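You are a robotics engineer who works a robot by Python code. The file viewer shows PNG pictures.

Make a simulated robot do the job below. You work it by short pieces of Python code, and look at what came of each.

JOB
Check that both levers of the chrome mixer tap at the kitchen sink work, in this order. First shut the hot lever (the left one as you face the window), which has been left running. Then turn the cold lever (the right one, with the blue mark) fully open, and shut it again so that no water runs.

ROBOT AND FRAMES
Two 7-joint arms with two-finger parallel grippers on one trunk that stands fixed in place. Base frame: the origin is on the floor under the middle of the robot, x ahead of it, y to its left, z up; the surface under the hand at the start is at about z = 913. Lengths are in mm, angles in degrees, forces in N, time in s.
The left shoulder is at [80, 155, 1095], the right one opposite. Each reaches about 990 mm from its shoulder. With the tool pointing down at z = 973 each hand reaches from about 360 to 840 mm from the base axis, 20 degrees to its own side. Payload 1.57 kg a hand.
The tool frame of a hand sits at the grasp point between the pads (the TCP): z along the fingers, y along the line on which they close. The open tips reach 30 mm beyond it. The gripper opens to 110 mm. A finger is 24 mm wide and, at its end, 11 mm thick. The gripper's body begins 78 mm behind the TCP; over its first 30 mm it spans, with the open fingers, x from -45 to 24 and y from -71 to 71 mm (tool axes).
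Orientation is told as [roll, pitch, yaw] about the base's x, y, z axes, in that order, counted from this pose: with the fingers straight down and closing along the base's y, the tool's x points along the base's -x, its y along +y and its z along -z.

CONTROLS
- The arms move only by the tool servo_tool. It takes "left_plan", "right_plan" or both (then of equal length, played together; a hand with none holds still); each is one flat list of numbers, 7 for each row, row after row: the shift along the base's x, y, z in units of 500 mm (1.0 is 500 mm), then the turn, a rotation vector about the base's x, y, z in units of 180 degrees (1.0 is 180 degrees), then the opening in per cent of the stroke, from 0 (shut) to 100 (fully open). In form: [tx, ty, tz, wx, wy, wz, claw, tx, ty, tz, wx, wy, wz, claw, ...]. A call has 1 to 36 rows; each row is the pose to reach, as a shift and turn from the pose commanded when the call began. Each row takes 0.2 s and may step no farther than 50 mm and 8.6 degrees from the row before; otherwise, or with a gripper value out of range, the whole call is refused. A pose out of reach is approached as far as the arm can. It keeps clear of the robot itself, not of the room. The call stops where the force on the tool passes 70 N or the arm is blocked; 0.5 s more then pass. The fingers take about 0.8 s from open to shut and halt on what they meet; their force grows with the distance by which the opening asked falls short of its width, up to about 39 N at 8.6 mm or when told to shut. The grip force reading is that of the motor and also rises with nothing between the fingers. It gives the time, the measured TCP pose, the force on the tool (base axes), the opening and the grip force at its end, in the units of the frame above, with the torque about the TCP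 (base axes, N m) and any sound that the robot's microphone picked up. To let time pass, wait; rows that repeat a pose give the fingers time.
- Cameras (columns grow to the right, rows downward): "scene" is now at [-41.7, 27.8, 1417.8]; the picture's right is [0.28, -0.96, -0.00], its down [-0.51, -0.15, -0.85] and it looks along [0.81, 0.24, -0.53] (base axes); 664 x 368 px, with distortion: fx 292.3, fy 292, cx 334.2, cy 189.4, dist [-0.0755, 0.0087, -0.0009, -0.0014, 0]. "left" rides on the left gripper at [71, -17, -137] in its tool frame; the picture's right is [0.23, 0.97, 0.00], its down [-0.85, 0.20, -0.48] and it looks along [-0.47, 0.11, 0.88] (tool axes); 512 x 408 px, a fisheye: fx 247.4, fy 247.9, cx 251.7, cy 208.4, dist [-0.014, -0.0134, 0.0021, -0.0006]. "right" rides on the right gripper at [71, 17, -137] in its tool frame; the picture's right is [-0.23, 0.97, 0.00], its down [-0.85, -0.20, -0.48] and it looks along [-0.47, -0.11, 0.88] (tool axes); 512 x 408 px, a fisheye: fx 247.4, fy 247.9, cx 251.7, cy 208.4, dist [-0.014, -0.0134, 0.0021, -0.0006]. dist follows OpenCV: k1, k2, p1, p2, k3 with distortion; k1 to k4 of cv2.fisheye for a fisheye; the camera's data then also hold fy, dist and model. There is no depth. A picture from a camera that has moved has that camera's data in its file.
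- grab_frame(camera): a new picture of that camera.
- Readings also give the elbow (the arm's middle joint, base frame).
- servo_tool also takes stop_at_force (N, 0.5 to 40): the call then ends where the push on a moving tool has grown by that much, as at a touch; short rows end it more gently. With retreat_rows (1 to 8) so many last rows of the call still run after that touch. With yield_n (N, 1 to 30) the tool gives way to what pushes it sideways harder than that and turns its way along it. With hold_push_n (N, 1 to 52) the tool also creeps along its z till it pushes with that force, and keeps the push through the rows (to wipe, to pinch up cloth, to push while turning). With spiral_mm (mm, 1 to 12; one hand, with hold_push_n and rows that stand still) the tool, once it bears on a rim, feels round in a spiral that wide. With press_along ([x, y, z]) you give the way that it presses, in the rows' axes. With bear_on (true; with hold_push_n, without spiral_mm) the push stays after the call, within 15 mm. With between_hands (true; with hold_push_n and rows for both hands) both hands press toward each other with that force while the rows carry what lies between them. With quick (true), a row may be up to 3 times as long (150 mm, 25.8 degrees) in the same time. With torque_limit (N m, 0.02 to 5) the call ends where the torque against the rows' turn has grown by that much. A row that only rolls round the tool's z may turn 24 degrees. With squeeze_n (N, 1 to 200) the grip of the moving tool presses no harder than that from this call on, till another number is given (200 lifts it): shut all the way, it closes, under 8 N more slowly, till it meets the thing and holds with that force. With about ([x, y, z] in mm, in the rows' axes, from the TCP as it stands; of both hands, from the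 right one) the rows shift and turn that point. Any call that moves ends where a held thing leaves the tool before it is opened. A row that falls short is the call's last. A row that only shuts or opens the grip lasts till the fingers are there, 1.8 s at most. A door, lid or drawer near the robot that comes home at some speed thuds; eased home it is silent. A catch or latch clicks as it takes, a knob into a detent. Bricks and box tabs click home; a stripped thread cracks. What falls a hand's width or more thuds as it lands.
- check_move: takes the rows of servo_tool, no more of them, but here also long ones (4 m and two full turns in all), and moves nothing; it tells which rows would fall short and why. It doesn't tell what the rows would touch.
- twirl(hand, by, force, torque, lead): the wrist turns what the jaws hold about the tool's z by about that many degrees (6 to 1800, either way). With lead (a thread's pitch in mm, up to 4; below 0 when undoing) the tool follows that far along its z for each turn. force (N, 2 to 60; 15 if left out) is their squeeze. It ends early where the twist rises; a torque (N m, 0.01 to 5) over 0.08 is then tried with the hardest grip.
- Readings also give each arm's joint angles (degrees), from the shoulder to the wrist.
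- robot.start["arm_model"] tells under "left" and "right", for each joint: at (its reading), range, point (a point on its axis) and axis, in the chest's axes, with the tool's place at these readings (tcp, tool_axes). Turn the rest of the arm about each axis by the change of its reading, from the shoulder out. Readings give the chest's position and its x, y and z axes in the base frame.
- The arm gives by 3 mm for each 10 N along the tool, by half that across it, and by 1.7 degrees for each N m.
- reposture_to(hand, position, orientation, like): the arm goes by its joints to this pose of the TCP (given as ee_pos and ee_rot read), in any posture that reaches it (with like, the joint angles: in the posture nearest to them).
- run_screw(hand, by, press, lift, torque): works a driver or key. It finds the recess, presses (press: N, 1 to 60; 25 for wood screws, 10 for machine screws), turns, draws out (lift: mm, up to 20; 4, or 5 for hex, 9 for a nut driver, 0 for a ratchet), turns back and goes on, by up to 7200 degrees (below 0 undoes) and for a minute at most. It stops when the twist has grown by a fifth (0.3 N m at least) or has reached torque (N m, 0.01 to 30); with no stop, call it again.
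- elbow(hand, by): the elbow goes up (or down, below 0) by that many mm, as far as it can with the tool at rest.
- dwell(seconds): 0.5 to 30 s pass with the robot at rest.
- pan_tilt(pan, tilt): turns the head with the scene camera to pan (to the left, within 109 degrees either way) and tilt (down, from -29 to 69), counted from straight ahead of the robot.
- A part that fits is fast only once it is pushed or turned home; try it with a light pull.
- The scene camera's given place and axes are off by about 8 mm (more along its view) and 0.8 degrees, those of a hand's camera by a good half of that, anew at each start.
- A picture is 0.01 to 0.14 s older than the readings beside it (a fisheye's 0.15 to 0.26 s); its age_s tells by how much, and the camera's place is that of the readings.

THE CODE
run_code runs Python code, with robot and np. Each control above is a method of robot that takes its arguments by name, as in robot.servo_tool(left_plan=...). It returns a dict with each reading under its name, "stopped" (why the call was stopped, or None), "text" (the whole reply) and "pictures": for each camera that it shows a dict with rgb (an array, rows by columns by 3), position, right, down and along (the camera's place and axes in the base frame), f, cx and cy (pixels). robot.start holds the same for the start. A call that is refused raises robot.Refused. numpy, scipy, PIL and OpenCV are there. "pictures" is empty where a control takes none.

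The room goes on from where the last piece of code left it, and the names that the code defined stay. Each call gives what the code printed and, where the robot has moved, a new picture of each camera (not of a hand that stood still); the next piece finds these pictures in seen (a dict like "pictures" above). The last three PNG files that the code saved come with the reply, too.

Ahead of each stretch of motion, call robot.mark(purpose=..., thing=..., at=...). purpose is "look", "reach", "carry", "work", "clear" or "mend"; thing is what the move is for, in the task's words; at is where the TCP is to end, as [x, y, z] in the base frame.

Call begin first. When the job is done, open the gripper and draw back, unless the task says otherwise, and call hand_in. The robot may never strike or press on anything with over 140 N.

Request:
begin()

```text
The code runs in /workdir/runs/start0.
time_s: 0.0
left_ee_pos: [462.6, 222.5, 1232.7]
left_ee_rot: [0.0, 0.1, 0.0]
left_contact_force: [0.2, 0.4, 0.4]
left_moment: [-0.02, 0.01, 0.03]
left_width: 110.0
left_grasp_force: 0.0
left_joint angles: [1.2, -1.5, 0.3, 98.7, -9.2, 82.7, 0.3]
left_elbow: [107.7, 218.1, 1480.7]
right_ee_pos: [570.9, -166.1, 1240.0]
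right_ee_rot: [-0.1, 0.1, 0.0]
right_contact_force: [0.0, 1.2, 0.2]
right_moment: [-0.01, 0.01, 0.0]
right_width: 110.0
right_grasp_force: 0.0
right_joint angles: [-5.9, 15.2, 0.1, 78.1, -9.2, 87.6, 6.4]
right_elbow: [216.3, -198.4, 1460.6]
chest position: [82.4, 0.9, 1094.4]
chest axes: [[1.0, 0.0, -0.0027], [0.0, 1.0, -0.0001], [0.0027, 0.0001, 1.0]]
head pan, tilt: [16.3, 32.0]
at 0 s; pictures: scene, right, left
```

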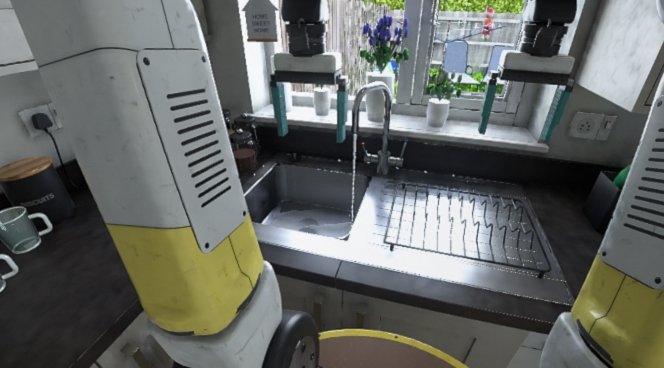

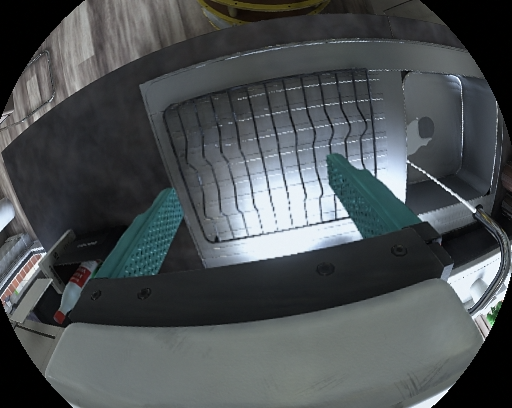

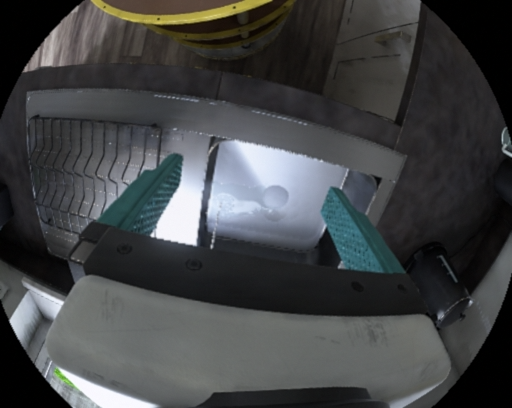

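```python
from PIL import Image
import cv2
P=robot.start['pictures']
for k,v in P.items():
    print(k,{a:(b if a!='rgb' else b.shape) for a,b in v.items()})
def crop(rgb,box,s,name):
    im=Image.fromarray(rgb).crop(box); im=im.resize((im.width*s,im.height*s),Image.BICUBIC); im.save(name)
crop(P['scene']['rgb'],(330,70,430,190),8,'a.png')
print(robot.start['arm_model'])
print([m for m in dir(robot) if not m.startswith('_')])
```

```text
scene {'position': array([ -41.7,   27.8, 1417.8]), 'right': array([ 2.805e-01, -9.599e-01, -6.000e-04]), 'down': array([-0.5116, -0.1489, -0.8463]), 'along': array([ 0.8122,  0.2377, -0.5328]), 'f': 292.3, 'cx': 334.2, 'cy': 189.4, 'fy': 292.0, 'dist': array([-0.0755,  0.0087, -0.0009, -0.0014,  0.    ]), 'model': 'radial', 'age_s': 0.018, 'rgb': (368, 664, 3)}
right {'position': array([ 500. , -149. , 1374.7]), 'right': array([2.282e-01, 9.736e-01, 3.000e-04]), 'down': array([ 0.8543, -0.2004,  0.4795]), 'along': array([ 0.4668, -0.1092, -0.8775]), 'f': 247.4, 'cx': 251.7, 'cy': 208.4, 'fy': 247.9, 'dist': array([-0.014 , -0.0134,  0.0021, -0.0006]), 'model': 'fisheye', 'age_s': 0.237, 'rgb': (408, 512, 3)}
left {'position': array([ 390.4,  205.7, 1369.7]), 'right': array([-2.276e-01,  9.737e-01,  7.000e-04]), 'down': array([0.8556, 0.1997, 0.4775]), 'along': array([ 0.4648,  0.1093, -0.8787]), 'f': 247.4, 'cx': 251.7, 'cy': 208.4, 'fy': 247.9, 'dist': array([-0.014 , -0.0134,  0.0021, -0.0006]), 'model': 'fisheye', 'age_s': 0.188, 'rgb': (408, 512, 3)}
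{'left': {'at': [1.16, -1.46, 0.28, 98.65, -9.23, 82.66, 0.28], 'range': [[-129.0, 129.0], [-84.0, 118.0], [-147.0, 147.0], [2.0, 147.0], [-164.0, 164.0], [-115.0, 115.0], [-172.0, 172.0]], 'point': [[-2.5, 131.0, -147.7], [-2.9, 154.9, 0.4], [-6.2, 173.5, 116.5], [24.5, 217.8, 388.4], [139.7, 223.4, 412.4], [374.4, 222.3, 383.2], [374.7, 222.3, 313.2]], 'axis': [[-0.0026, 0.1592, 0.9872], [-0.0198, 0.987, -0.1592], [0.0282, -0.1586, -0.9869], [-0.015, 0.9872, -0.1591], [-0.9923, 0.0048, 0.1234], [0.0048, 1.0, 0.0001], [-0.0044, -0.0001, 1.0]], 'slides': [False, False, False, False, False, False, False], 'tcp': [375.4, 222.3, 140.2], 'tool_axes': [[-1.0, 0.0, -0.0044], [0.0, 1.0, 0.0001], [0.0044, 0.0001, -1.0]]}, 'right': {'at': [-5.93, 15.2, 0.06, 78.11, -9.15, 87.58, 6.44], 'range': [[-129.0, 129.0], [-84.0, 118.0], [-147.0, 147.0], [2.0, 147.0], [-164.0, 164.0], [-115.0, 115.0], [-172.0, 172.0]], 'point': [[-2.5, -131.2, -147.8], [-2.9, -155.1, 0.3], [27.5, -170.1, 113.0], [135.4, -199.5, 366.7], [248.0, -193.0, 400.5], [482.8, -166.4, 391.5], [483.1, -166.4, 321.5]], 'axis': [[0.0026, 0.1594, -0.9872], [-0.1038, 0.9819, 0.1583], [0.2583, -0.1271, 0.9577], [-0.1048, 0.9818, 0.1586], [0.993, 0.1122, -0.0378], [-0.1122, 0.9937, -0.0004], [0.0044, 0.0001, -1.0]], 'slides': [False, False, False, False, False, False, False], 'tcp': [483.9, -166.4, 148.5], 'tool_axes': [[-1.0, -0.0001, -0.0044], [-0.0001, 1.0, 0.0001], [0.0044, 0.0001, -1.0]]}}
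['Refused', 'start']
at 0 s; pictures: a.png
```

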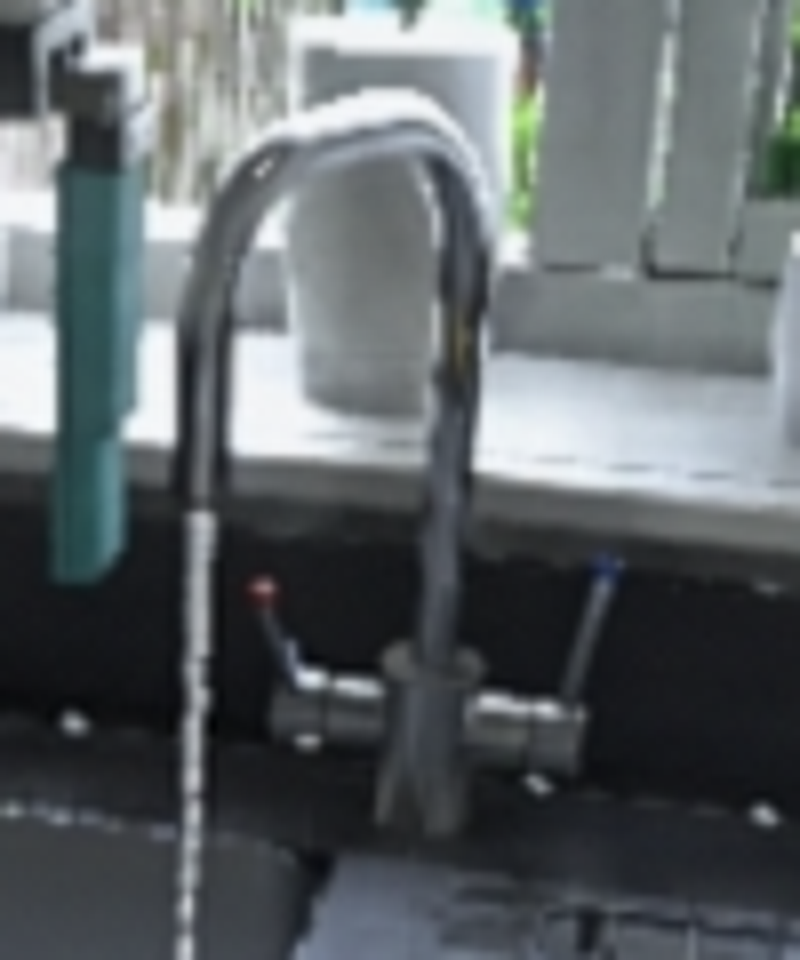

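```python
def ray(c,u,v):
    K=np.array([[c['f'],0,c['cx']],[0,c['fy'],c['cy']],[0,0,1.]])
    p=np.array([[[u,v]]],float)
    if c['model']=='fisheye':
        n=cv2.fisheye.undistortPoints(p,K,np.array(c['dist'],float).reshape(4,1))[0,0]
    else:
        n=cv2.undistortPoints(p,K,np.array(c['dist'],float))[0,0]
    d=n[0]*np.array(c['right'])+n[1]*np.array(c['down'])+np.array(c['along'])
    return np.array(c['position'],float),d/np.linalg.norm(d)
def proj(c,X):
    X=np.atleast_2d(np.array(X,float))-np.array(c['position'])
    R=np.array([c['right'],c['down'],c['along']])
    Y=X@R.T
    K=np.array([[c['f'],0,c['cx']],[0,c['fy'],c['cy']],[0,0,1.]])
    if c['model']=='fisheye':
        return cv2.fisheye.projectPoints(Y.reshape(-1,1,3),np.zeros(3),np.zeros(3),K,np.array(c['dist'],float).reshape(4,1))[0].reshape(-1,2)
    return cv2.projectPoints(Y.reshape(-1,1,3),np.zeros(3),np.zeros(3),K,np.array(c['dist'],float))[0].reshape(-1,2)
def onz(c,u,v,z):
    o,d=ray(c,u,v); return o+d*(z-o[2])/d[2]
def tri(rays):
    A=np.zeros((3,3));b=np.zeros(3)
    for o,d in rays:
        M=np.eye(3)-np.outer(d,d);A+=M;b+=M@o
    X=np.linalg.solve(A,b)
    return X,[np.linalg.norm(np.cross(X-o,d)) for o,d in rays]
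def avg(cam,n=6):
    fs=[robot.grab_frame(camera=cam)['pictures'][cam] for i in range(n)]
    c=dict(fs[-1]); c['rgb']=np.mean([f['rgb'].astype(float) for f in fs],0).round().astype(np.uint8)
    return c
S0=avg('scene');R0=avg('right');L0=avg('left')
crop(S0['rgb'],(220,0,620,300),4,'a.png')
crop(S0['rgb'],(350,130,420,180),16,'b.png')
crop(R0['rgb'],(380,150,512,340),6,'c.png')
print(onz(S0,330+422/8-.5,70+830/8-.5,913))
```

```text
[879.42219105 118.89522884 913.        ]
at 0 s; pictures: a.png, b.png, c.png
```

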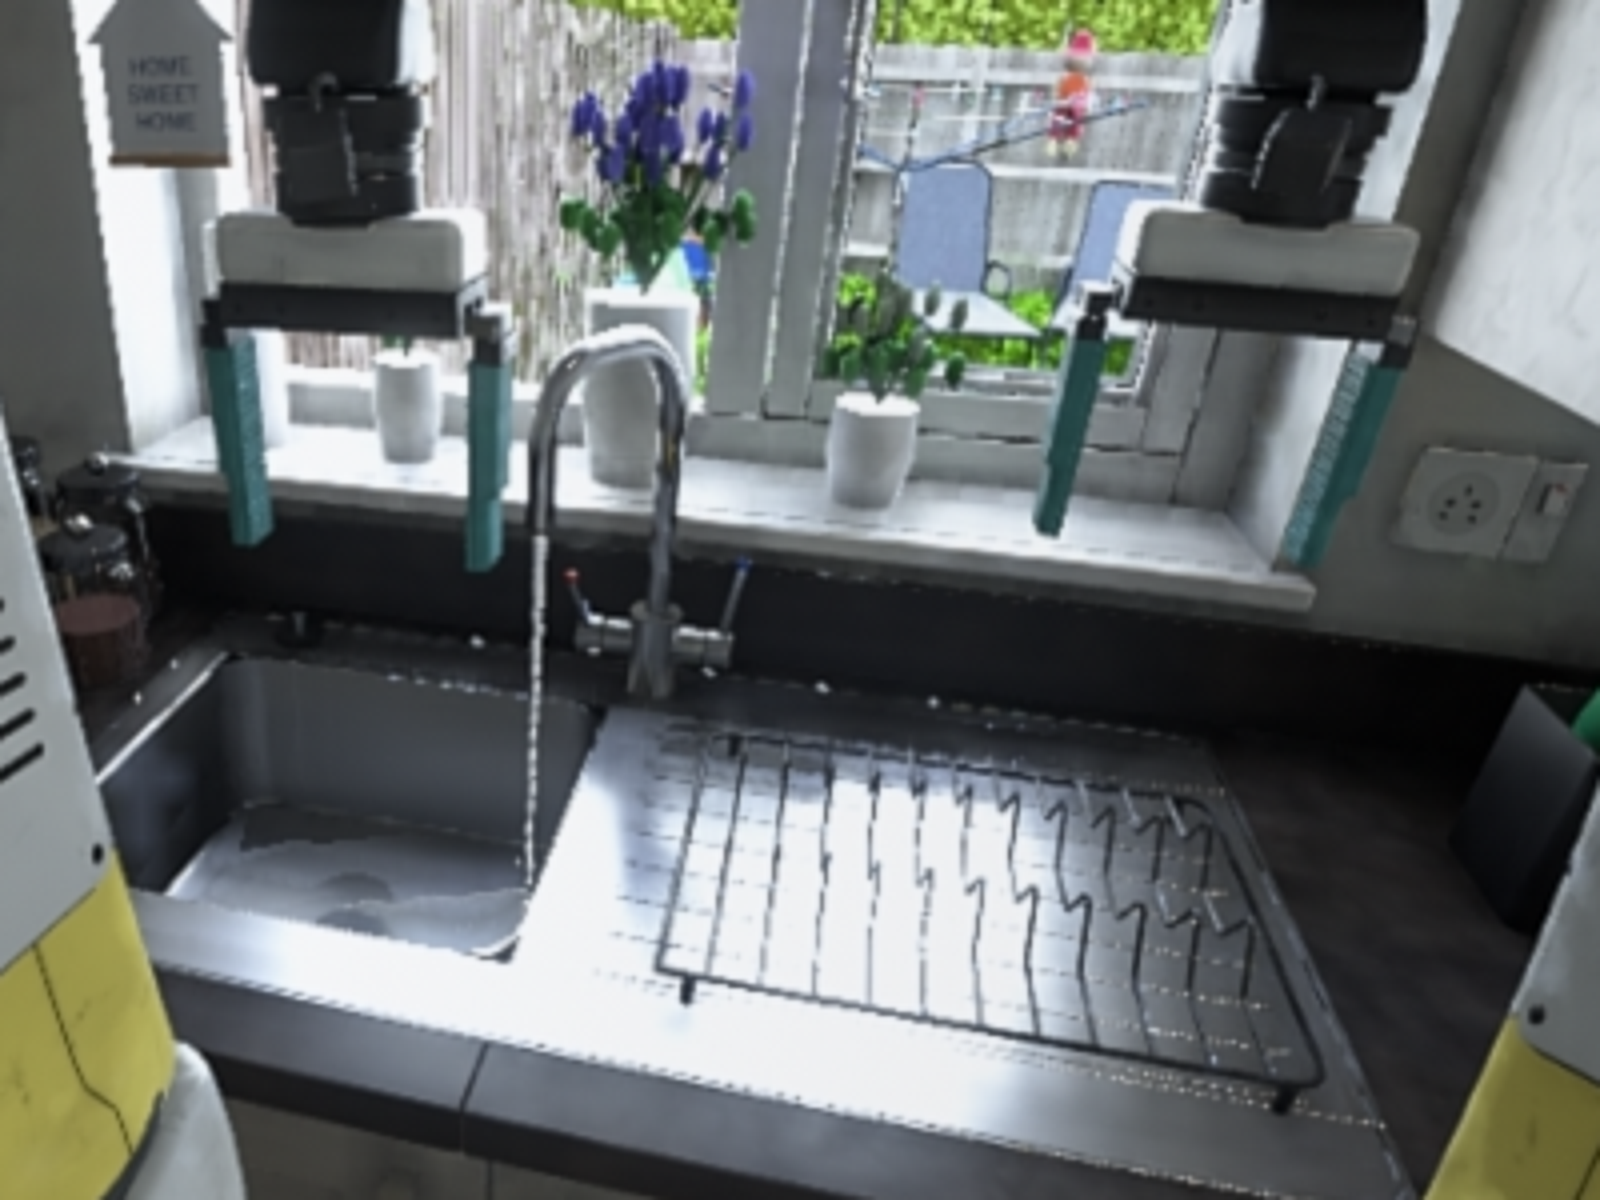

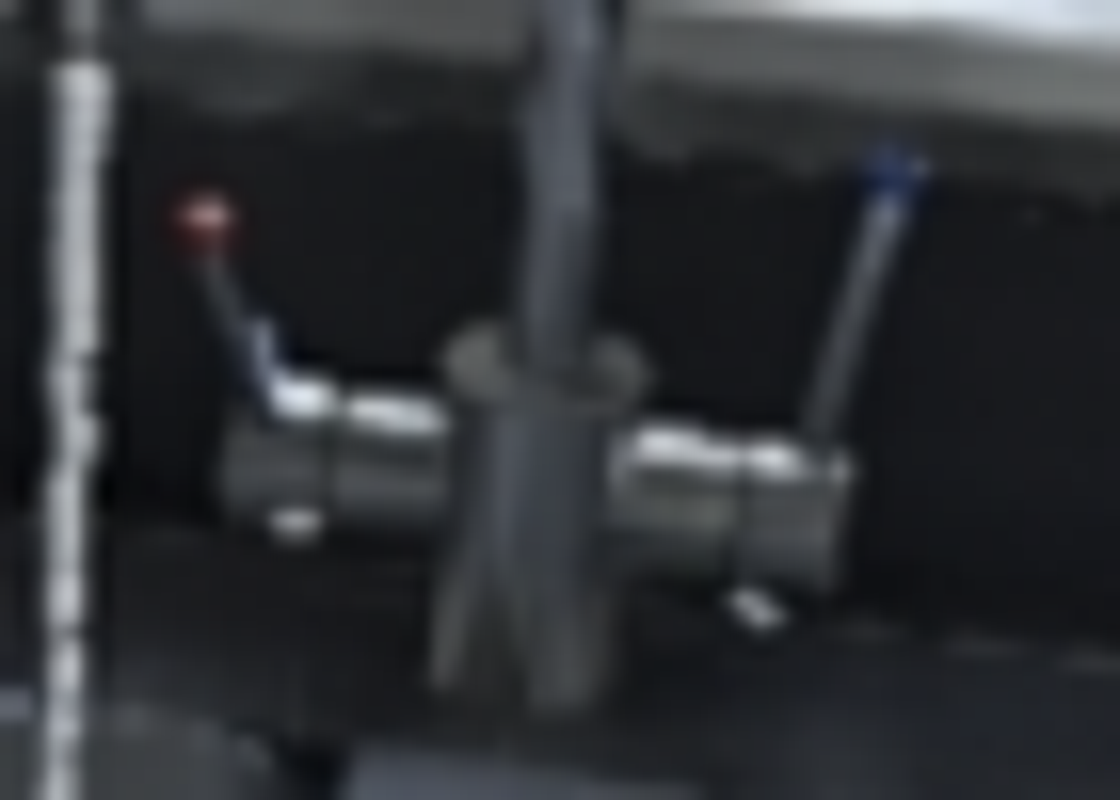

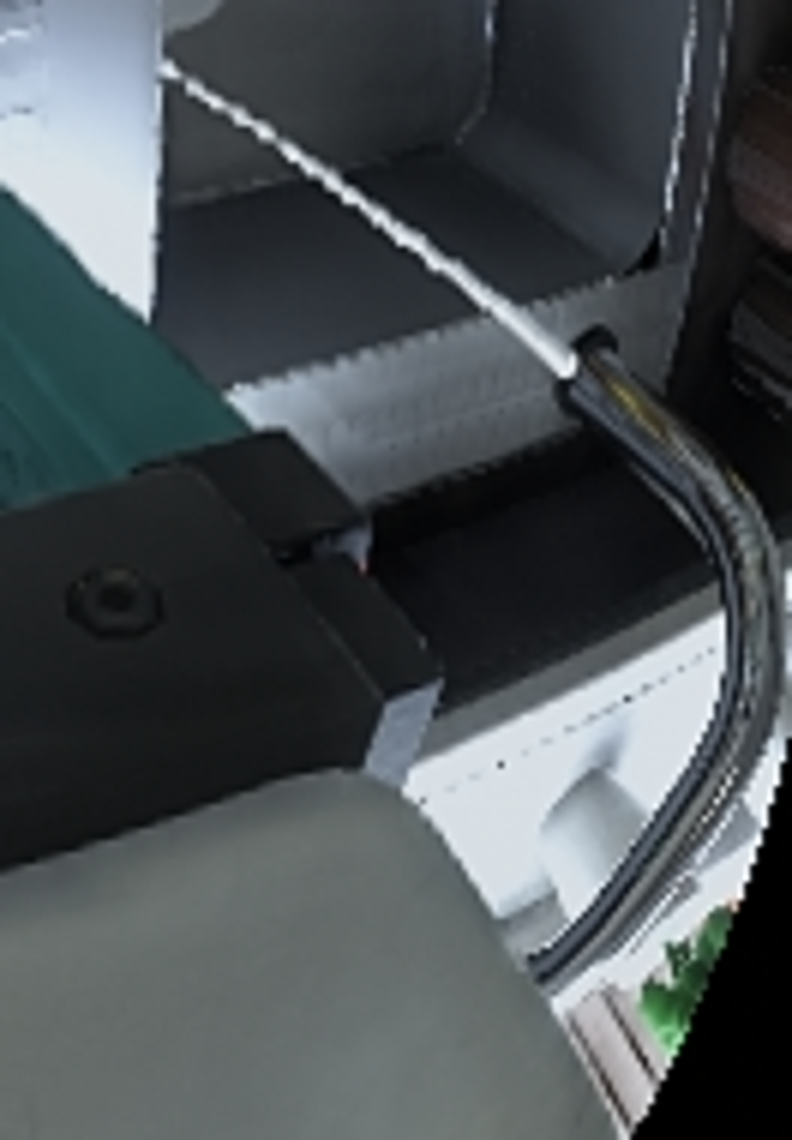

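```python
np.set_printoptions(precision=1,suppress=True)
A=lambda x,y:(220+x/4-.5,y/4-.5)
B=lambda x,y:(350+x/16-.5,130+y/16-.5)
C=lambda x,y:(380+x/6-.5,150+y/6-.5)
print('spout',tri([ray(S0,*B(82,62)),ray(R0,*C(572,368))]))
print('red',tri([ray(S0,*B(205,222)),ray(R0,*C(358,570))]))
for n,p in dict(sinkfront1=(170,970),sinkfront2=(1200,1180),mid=(490,1042),bowlback1=(240,657),bowlback2=(605,708),backedge1=(330,622),backedge2=(1200,738),r1=(1400,1180),bowlfr=(510,960)).items():
    print(n,onz(S0,*A(*p),913))
for n,p in dict(c1=(140,86),c2=(205,268),c3=(300,48),c4=(420,41),c5=(418,215),c6=(402,71)).items():
    print(n,onz(R0,*p,913))
for n,p in dict(c1=(27,91),c2=(406,156),c3=(220,101)).items():
    print(n,onz(L0,*p,913))
print('base',onz(S0,*B(520,690),913),onz(S0,*B(430,680),913),onz(S0,*B(610,700),913))
def onx(c,u,v,x):
    o,d=ray(c,u,v); return o+d*(x-o[0])/d[0]
for x in (870,890,910):
  print(x)
  for n,p in dict(top=(545,360),hl=(222,460),hr=(845,520),blue=(893,180),bluebase=(818,440),red=(205,222),redbase=(275,400)).items():
    print(' ',n,onx(S0,*B(*p),x))
```

```text
spout (array([ 729.2,  194.3, 1114.7]), [np.float64(3.687753217229566), np.float64(3.6877532172294387)])
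red (array([ 867.8,  197. , 1028.2]), [np.float64(5.350452084588828), np.float64(5.350452084588758)])
sinkfront1 [436.2 358.3 913. ]
sinkfront2 [ 435.5 -242.   913. ]
mid [433.6 147.9 913. ]
bowlback1 [844.8 502.5 913. ]
bowlback2 [844.7 154.2 913. ]
backedge1 [939.7 448.9 913. ]
backedge2 [ 939.7 -352.   913. ]
r1 [ 461.5 -351.7  913. ]
bowlfr [506.3 154.2 913. ]
c1 [ 435.9 -354.5  913. ]
c2 [ 886.4 -361.5  913. ]
c3 [446.8 -47.4 913. ]
c4 [435.6 231.  913. ]
c5 [863.2 209.5 913. ]
c6 [506.2 163.4 913. ]
c1 [ 434.3 -362.8  913. ]
c2 [427.5 563.1 913. ]
c3 [430.4 156.6 913. ]
base [883.8 120.4 913. ] [882.7 140.6 913. ] [884.9 100.4 913. ]
870
  top [ 870.   120.5 1000. ]
  hl [870.  188.4 967.1]
  hr [870.   54.2 971.7]
  blue [ 870.    53.6 1049. ]
  bluebase [870.   61.9 989.4]
  red [ 870.   194.9 1022.3]
  redbase [870.  177.5 982.9]
890
  top [890.  122.5 990.8]
  hl [890.  191.9 957.2]
  hr [890.   54.7 961.9]
  blue [ 890.    54.2 1041. ]
  bluebase [890.   62.7 980. ]
  red [ 890.   198.5 1013.6]
  redbase [890.  180.8 973.4]
910
  top [910.  124.5 981.7]
  hl [910.  195.4 947.3]
  hr [910.   55.3 952.2]
  blue [ 910.    54.8 1032.9]
  bluebase [910.   63.4 970.6]
  red [ 910.   202.2 1004.9]
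  redbase [910.  184.1 963.9]
at 0 s; pictures: none, as the robot has not moved
```

```python
def yline(r1,r2):
    # line along y seen by two rays -> x,z
    (o1,d1),(o2,d2)=r1,r2
    M=np.array([[d1[0],-d2[0]],[d1[2],-d2[2]]]);t=np.linalg.solve(M,(o2-o1)[[0,2]])
    return o1+t[0]*d1,o2+t[1]*d2
print('sill top front',yline(ray(S0,*B(900,45)),ray(R0,*C(600,675))))
print('sill bottom front',yline(ray(S0,*B(900,105)),ray(R0,*C(600,635))))
print('splash foot',onz(R0,*C(450,520),913),onz(R0,*C(450,482),913))
# arch in plane through base and spout tip
b=np.array([905,122.]);s=np.array([729,194.]);n=np.array([-(s-b)[1],(s-b)[0],0]);n/=np.linalg.norm(n)
for p in [(540,530),(540,440),(560,375),(600,345),(640,338),(672,390),(668,450),(660,590)]:
    o,d=ray(S0,*A(*p));t=(np.r_[b,0]-o)@n/(d@n);print('archS',o+t*d)
for p in [(590,385),(700,485),(755,620),(720,770),(620,900),(545,970)]:
    o,d=ray(R0,*C(*p));t=(np.r_[b,0]-o)@n/(d@n);print('archR',o+t*d)
crop(R0['rgb'],(130,40,450,290),4,'a.png')
crop(L0['rgb'],(0,70,512,400),3,'b.png')
print('rack FL',tri([ray(S0,*A(660,968)),ray(R0,368,70)]))
print('rack BL',onz(S0,*A(705,737),935))
```

```text
sill top front (array([1038.7,   60.9, 1014.9]), array([1038.7,  454.4, 1014.9]))
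sill bottom front (array([1009. ,   58.2, 1011.4]), array([1009. ,  442.3, 1011.4]))
splash foot [987.  389.5 913. ] [959.9 380.7 913. ]
archS [ 730.3  193.5 1114.8]
archS [ 726.8  194.9 1180.8]
archS [ 746.4  186.9 1220.6]
archS [ 791.6  168.4 1232.2]
archS [ 842.4  147.6 1227.9]
archS [ 894.2  126.4 1178.7]
archS [ 896.2  125.6 1129.8]
archS [ 904.2  122.3 1003.6]
archR [ 729.1  194.  1128.6]
archR [ 728.8  194.1 1182.4]
archR [ 743.2  188.2 1222.1]
archR [ 776.   174.8 1238.8]
archR [ 820.   156.8 1236.4]
archR [ 850.3  144.4 1230.7]
rack FL (array([500.7,  63. , 937.9]), [np.float64(4.406694593543071), np.float64(4.406694593543119)])
rack BL [782.2  62.9 935. ]
at 0 s; pictures: a.png, b.png
```

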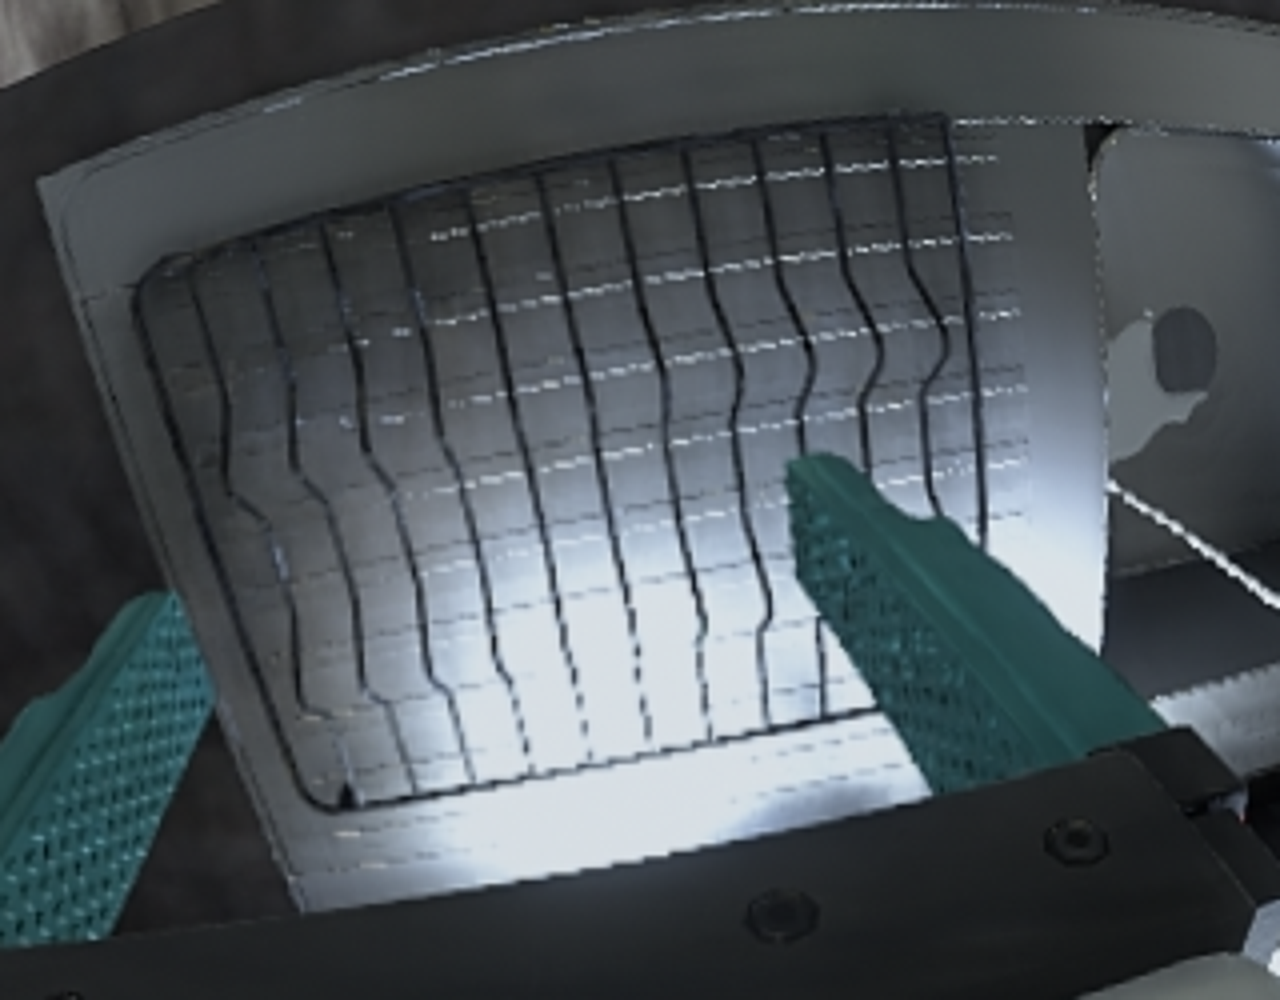

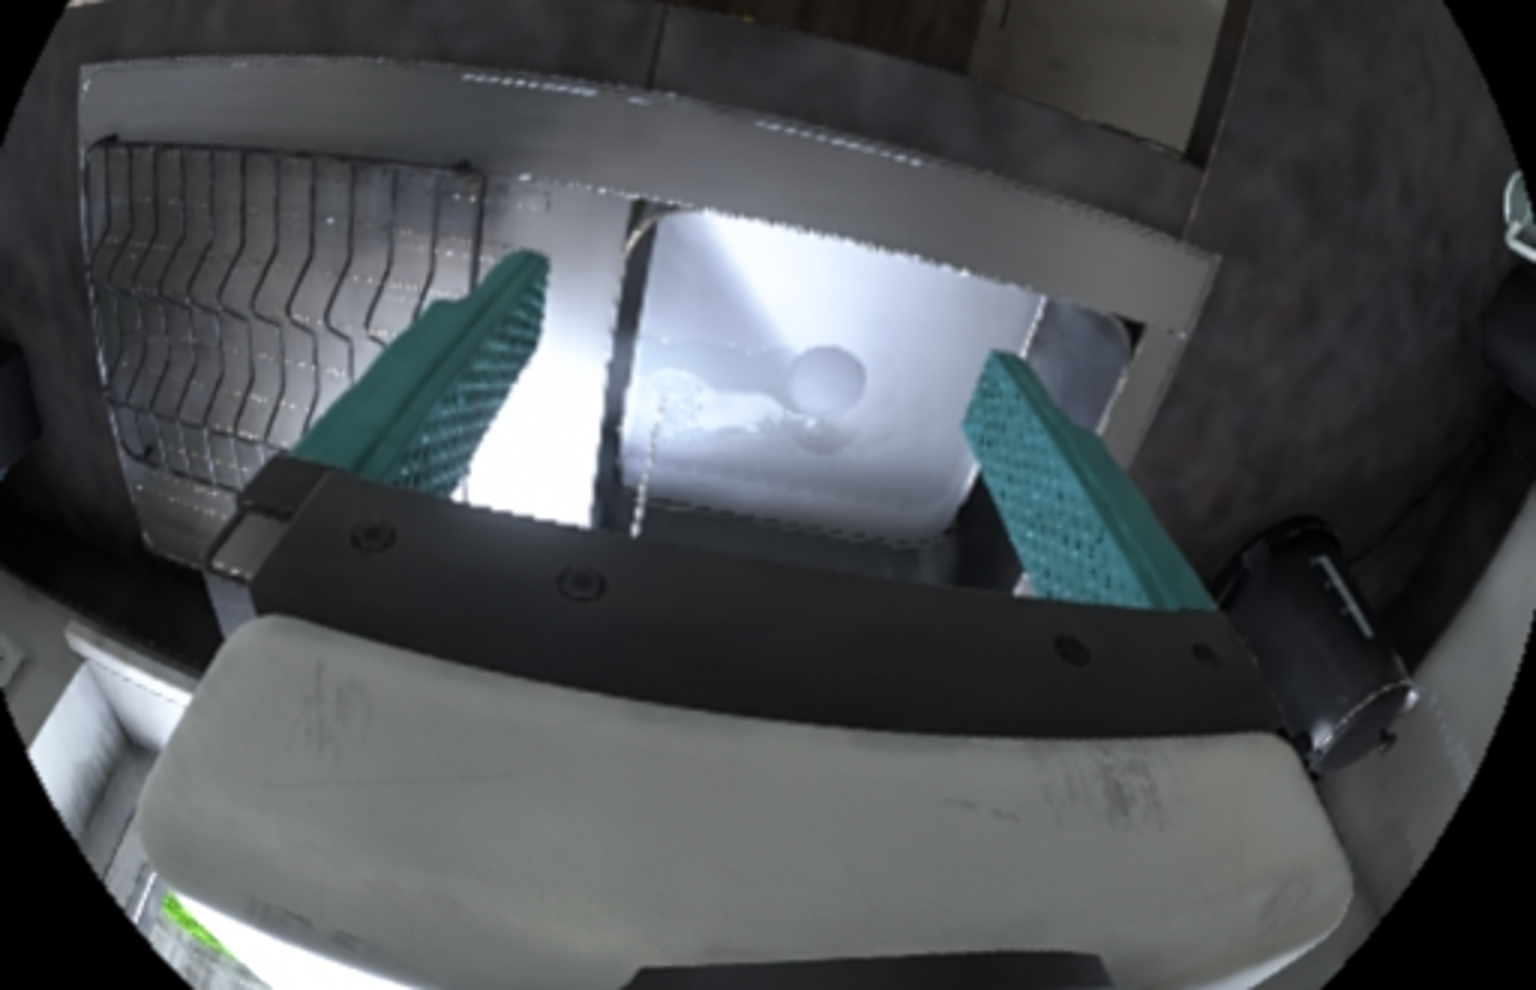

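```python
from scipy.spatial.transform import Rotation as Rot, Slerp
from scipy.interpolate import CubicSpline
RD=np.diag([-1.,1,-1])
def RM(rpy): return Rot.from_euler('xyz',rpy,degrees=True).as_matrix()@RD
st={h:dict(p=np.array(robot.start[h+'_ee_pos'],float),R=RM(robot.start[h+'_ee_rot']),g=100.) for h in('left','right')}
def rows(h,poses):
    out=[]
    for p,R,g in poses:
        out+=list((np.array(p)-st[h]['p'])/500)+list(Rot.from_matrix(R@st[h]['R'].T).as_rotvec()/np.pi)+[float(g)]
    return [float(x) for x in out]
def ease(t): return 0.5-0.5*np.cos(np.pi*t)
def path(h,ctrl,R1,g1,n,p0=None,R0_=None,g0=None,rs=(0,1),gs=(0,1)):
    p0=st[h]['p'] if p0 is None else p0; Ra=st[h]['R'] if R0_ is None else R0_; g0=st[h]['g'] if g0 is None else g0
    sl=Slerp([0,1],Rot.from_matrix([Ra,R1]));out=[]
    for i in range(1,n+1):
        s=ease(i/n);pts=[np.array(p0,float)]+[np.array(c,float) for c in ctrl]
        while len(pts)>1: pts=[a*(1-s)+b*s for a,b in zip(pts,pts[1:])]
        f=lambda r:float(np.clip((s-r[0])/(r[1]-r[0]),0,1))
        out.append((pts[0],sl(f(rs)).as_matrix(),g0+(g1-g0)*f(gs)))
    return out
def go(h,poses,**kw):
    r=robot.servo_tool(**{h+'_plan':rows(h,poses)},**kw)
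    if r['stopped']: st[h].update(p=np.array(r[h+'_ee_pos'],float),R=RM(r[h+'_ee_rot']),g=poses[-1][2])
    else: st[h].update(p=np.array(poses[-1][0],float),R=poses[-1][1],g=poses[-1][2])
    print(r['text']);return r
# obstacle model
bb=np.array([905,122.]);ss=np.array([729,194.]);u=(ss-bb)/np.linalg.norm(ss-bb);Lr=np.linalg.norm(ss-bb)
prof=[(0,z) for z in range(913,1165,6)]+[(75-75*np.cos(a),1165+75*np.sin(a)) for a in np.linspace(0,np.pi/2,20)]+[(Lr-75+75*np.sin(a),1165+75*np.cos(a)) for a in np.linspace(0,np.pi/2,20)]+[(Lr/2,1240)]+[(Lr,z) for z in range(1115,1165,6)]
SP=np.array([[*(bb+u*a),z] for a,z in prof]);WT=np.array([[729,194,z] for z in range(800,1115,6)])
def clear(h,p,R,g):
    w=g*0.55;cy=-17 if h=='left' else 17
    boxes=[((-12,-w-18,-78),(12,w+18,30)),((-45,-71,-108),(24,71,-78)),((-45,-71,-135),(30,71,-108)),((-45,-45,-290),(45,45,-135)),((30,cy-25,-185),(100,cy+25,-120))]
    res=[]
    for O,rad in((SP,12),(WT,4)):
        Q=(O-p)@R;res.append(min(np.linalg.norm(np.maximum(0,np.maximum(np.array(a)-Q,Q-np.array(b))),axis=1).min() for a,b in boxes)-rad)
    return np.array(res)
RL=RM([0,-58,-55])
p1=path('left',[(640,330,1160),(800,272,1058)],RL,0,16)
p2=path('left',[(835,200,1015)],RL,0,5,p0=p1[-1][0],R0_=RL,g0=0)
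p3=path('left',[(890,200,1028)],RL,0,5,p0=p2[-1][0],R0_=RL,g0=0)
for q in p1+p2+p3: print(q[0],clear('left',*q))
print(robot.check_move(left_plan=rows('left',p1+p2+p3))['text'])
```

```text
[ 466.   224.6 1231.3] [240.  262.5]
[ 476.1  230.4 1227.1] [230.7 251.9]
[ 492.4  239.4 1220.2] [214.3 234.9]
[ 514.2  250.4 1210.8] [193.  212.7]
[ 540.6  262.1 1198.9] [168.4 186.7]
[ 570.5  273.1 1185. ] [142.1 158.3]
[ 602.6  282.2 1169.4] [115.4 129.1]
[ 635.6  288.6 1152.7] [ 89.5 100.5]
[ 668.4  291.9 1135.4] [65.6 74.3]
[ 699.6  292.  1118.2] [48.2 55.7]
[ 728.   289.6 1101.9] [45.2 48.5]
[ 752.8  285.4 1087.2] [55.  52.7]
[ 772.9  280.6 1075. ] [65.9 62.4]
[ 787.8  276.2 1065.7] [62.8 72.1]
[ 796.9  273.1 1060. ] [61.3 74.5]
[ 800.  272. 1058.] [60.8 73.2]
[ 803.3  265.1 1053.9] [53.6 65. ]
[ 812.1  247.1 1043.1] [35.1 44.2]
[ 822.9  224.9 1029.9] [15.9 23.5]
[ 831.7  206.9 1019.1] [11.1 16.5]
[ 835.  200. 1015.] [ 9.8 15.3]
[ 840.3  200.  1016.2] [12.8 19.6]
[ 854.   200.  1019.5] [22.8 30.8]
[ 871.   200.  1023.5] [36.8 44.8]
[ 884.7  200.  1026.8] [32.9 56. ]
[ 890.  200. 1028.] [31.2 60.3]
every row is in reach
at 0 s; pictures: scene
```

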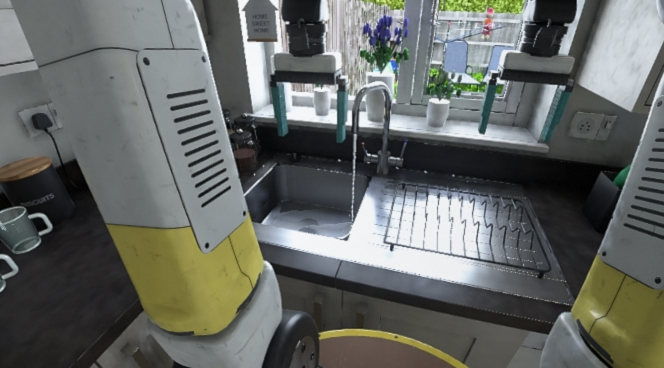

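```python
print('kettle',onz(L0,1225/3,70+590/3,913),onz(L0,1290/3,70+520/3,913),'jars',onz(S0,*A(110,680),913))
for yaw,pit in((-65,-58),(-70,-55),(-75,-55)):
    RL=RM([0,pit,yaw])
    p1=path('left',[(660,330,1160),(812,272,1062)],RL,0,16)
    p2=path('left',[(838,203,1018)],RL,0,5,p0=p1[-1][0],R0_=RL,g0=0)
    p3=path('left',[(895,203,1030)],RL,0,5,p0=p2[-1][0],R0_=RL,g0=0)
    print(yaw,np.min([clear('left',*q) for q in p1],0),np.min([clear('left',*q) for q in p2+p3],0))
    print(robot.check_move(left_plan=rows('left',p1+p2+p3))['text'])
```

```text
kettle [718.  762.5 913. ] [626.5 793.7 913. ] jars [769.8 597.7 913. ]
-65 [44.3 49.2] [24. 28.]
left hand would fall short: row 24, 25, 26 (row 24: the arm is stretched; short by 3.0 mm and 0.0 degrees; no clear posture reaches the last pose from here; it does with the tool turned by [7.0, -14.0, 25.0] degrees about the base axes)
-70 [45.6 49.7] [26.9 31.7]
left hand would fall short: row 23, 24, 25, 26 (row 23: the arm is stretched; short by 5.0 mm and 0.0 degrees; no clear posture reaches the last pose from here; it does with the tool turned by [6.0, -16.0, 25.0] degrees about the base axes)
-75 [46.  50.2] [31.8 37.1]
left hand would fall short: row 15, 16, 17, 18, 19, 22, 23, 24, 25, 26 (row 15: the arm is stretched; short by 7.0 mm and 2.0 degrees; no clear posture reaches the last pose from here; it does with the tool turned by [4.0, -17.0, 25.0] degrees about the base axes)
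at 0 s; pictures: scene
```

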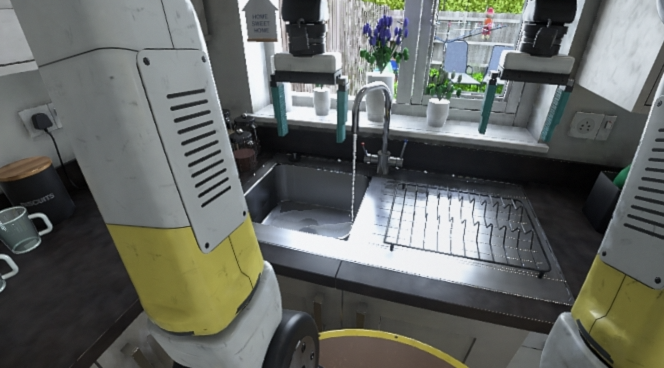

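```python
RL=RM([0,-62,-63])
p1=path('left',[(660,330,1160),(803,272,1058)],RL,0,16)
p2=path('left',[(838,203,1018)],RL,0,5,p0=p1[-1][0],R0_=RL,g0=0)
p3=path('left',[(895,203,1030)],RM([0,-62,-52]),0,5,p0=p2[-1][0],R0_=RL,g0=0)
print(np.min([clear('left',*q) for q in p1],0),np.min([clear('left',*q) for q in p2+p3],0))
t=robot.check_move(left_plan=rows('left',p1+p2+p3))['text'];print(t)
if 'every row' in t:
    robot.mark(purpose='reach',thing='hot lever',at=[838,203,1018])
    r=go('left',p1)
    L1=avg('left');S1=avg('scene')
    crop(L1['rgb'],(130,60,430,300),5,'a.png')
    print(proj(L1,[[868,196,1023],[905,55,1035],[905,193,951]]))
```

```text
[44.2 48.3] [24.9 26.9]
every row is in reach
time_s: 4.4
left_ee_pos: [799.7, 273.1, 1057.9]
left_ee_rot: [-0.2, -62.3, -63.0]
left_contact_force: [0.0, 0.1, -0.1]
left_moment: [-0.01, -0.02, 0.01]
left_width: 0.0
left_grasp_force: 30.7
left_joint angles: [31.9, 55.2, 15.8, 53.3, 43.7, 71.5, -103.3]
left_elbow: [377.6, 355.3, 1258.9]
right_ee_pos: [570.4, -165.0, 1241.3]
right_ee_rot: [-0.2, 0.1, 0.0]
right_contact_force: [-0.5, 0.5, 0.2]
right_moment: [0.0, 0.01, 0.0]
right_width: 110.0
right_grasp_force: 0.0
right_joint angles: [-6.0, 15.0, 0.1, 78.3, -9.2, 87.6, 6.5]
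right_elbow: [217.5, -198.3, 1462.6]
left joints allow a turn about the tool's z of: [100.0, -280.0]
chest position: [83.6, 1.2, 1093.8]
chest axes: [[1.0, 0.0, -0.0036], [0.0, 1.0, -0.0007], [0.0036, 0.0007, 1.0]]
head pan, tilt: [16.3, 32.0]
[[272.6 176.7]
 [235.7 188.9]
 [306.4 126.3]]
at 4 s; pictures: scene, left, a.png
```

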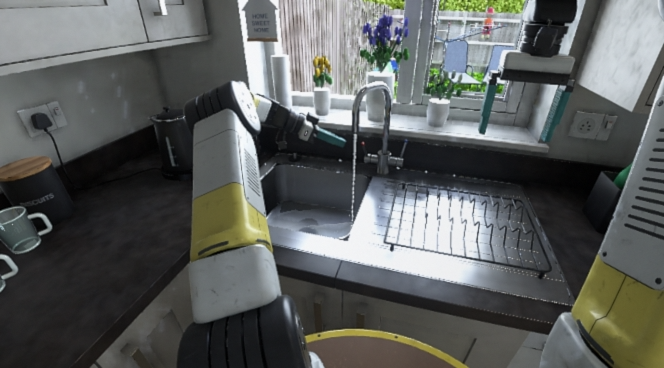

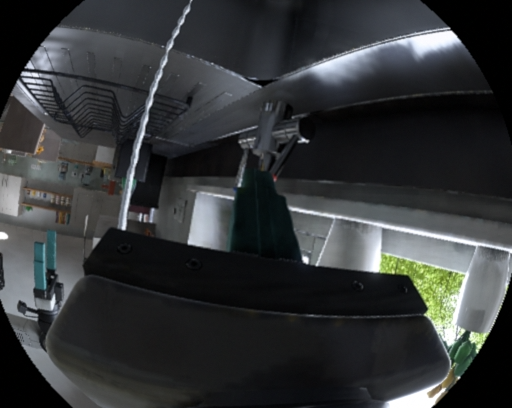

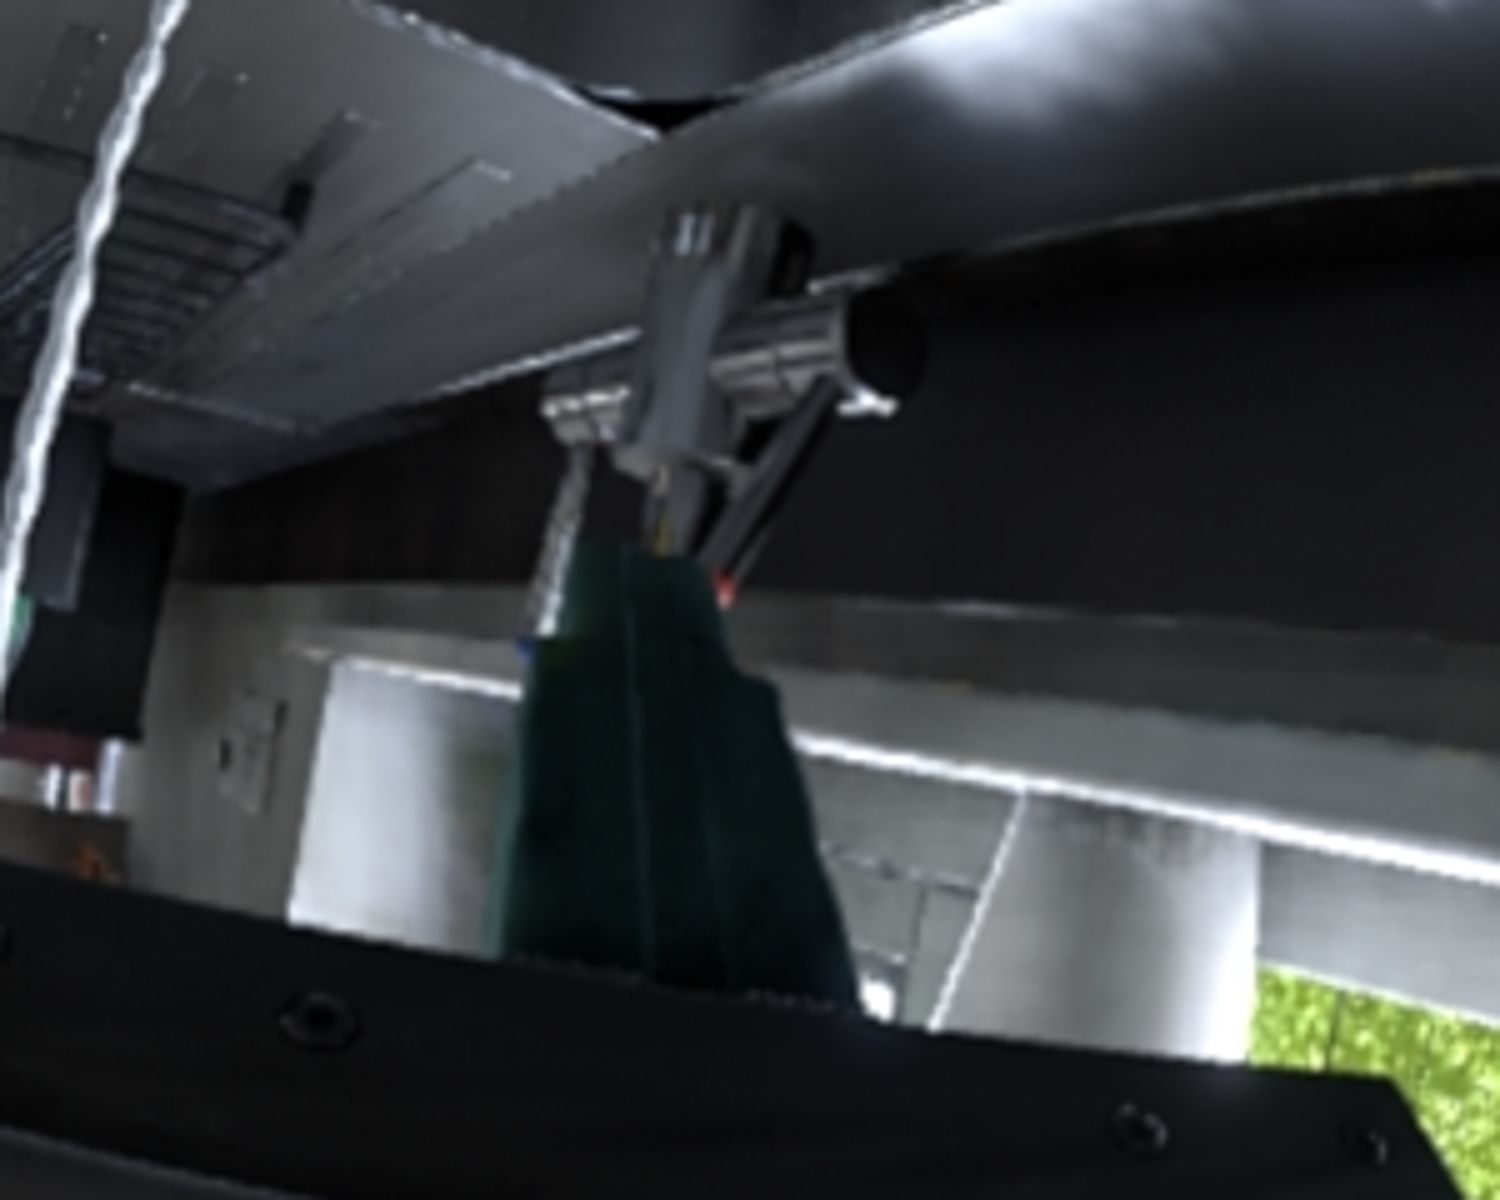

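```python
def gam(rgb,g=0.55): return (255*(rgb/255.)**g).astype(np.uint8)
crop(gam(L1['rgb']),(220,90,330,200),12,'a.png')
crop(gam(S1['rgb'],.7),(320,120,420,180),12,'b.png')
D=lambda x,y:(130+x/5-.5,60+y/5-.5)
print(L1['position'],S1['position'])
print('red',tri([ray(S0,*B(205,222)),ray(L1,*D(712,590))]))
print('blue',tri([ray(S0,*B(893,180)),ray(L1,*D(533,650))]))
print('hub L end',tri([ray(S0,*B(226,455)),ray(L1,*D(888,343))]))
print('blue base',tri([ray(S0,*B(818,440)),ray(L1,*D(580,445))]))
print('red base',tri([ray(S0,*B(275,400)),ray(L1,*D(828,385))]))
print('top',tri([ray(S0,*B(545,360)),ray(L1,*D(688,465))]))
```

```text
[ 716.2  402.4 1058.8] [ -40.3   28.6 1417.9]
red (array([ 868.2,  194.6, 1023.5]), [np.float64(0.3680353461785074), np.float64(0.3680353461784328)])
blue (array([ 905.8,   54.7, 1035.2]), [np.float64(0.5884481810245009), np.float64(0.5884481810245307)])
hub L end (array([905.5, 193.6, 952.1]), [np.float64(1.0737308827850869), np.float64(1.0737308827851202)])
blue base (array([903.4,  63.2, 971.2]), [np.float64(2.3038801352336296), np.float64(2.3038801352337495)])
red base (array([899.8, 182.6, 966.9]), [np.float64(1.700621317403912), np.float64(1.7006213174037819)])
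top (array([904.4, 124. , 982. ]), [np.float64(1.990909776784855), np.float64(1.9909097767852455)])
at 4 s; pictures: a.png, b.png
```

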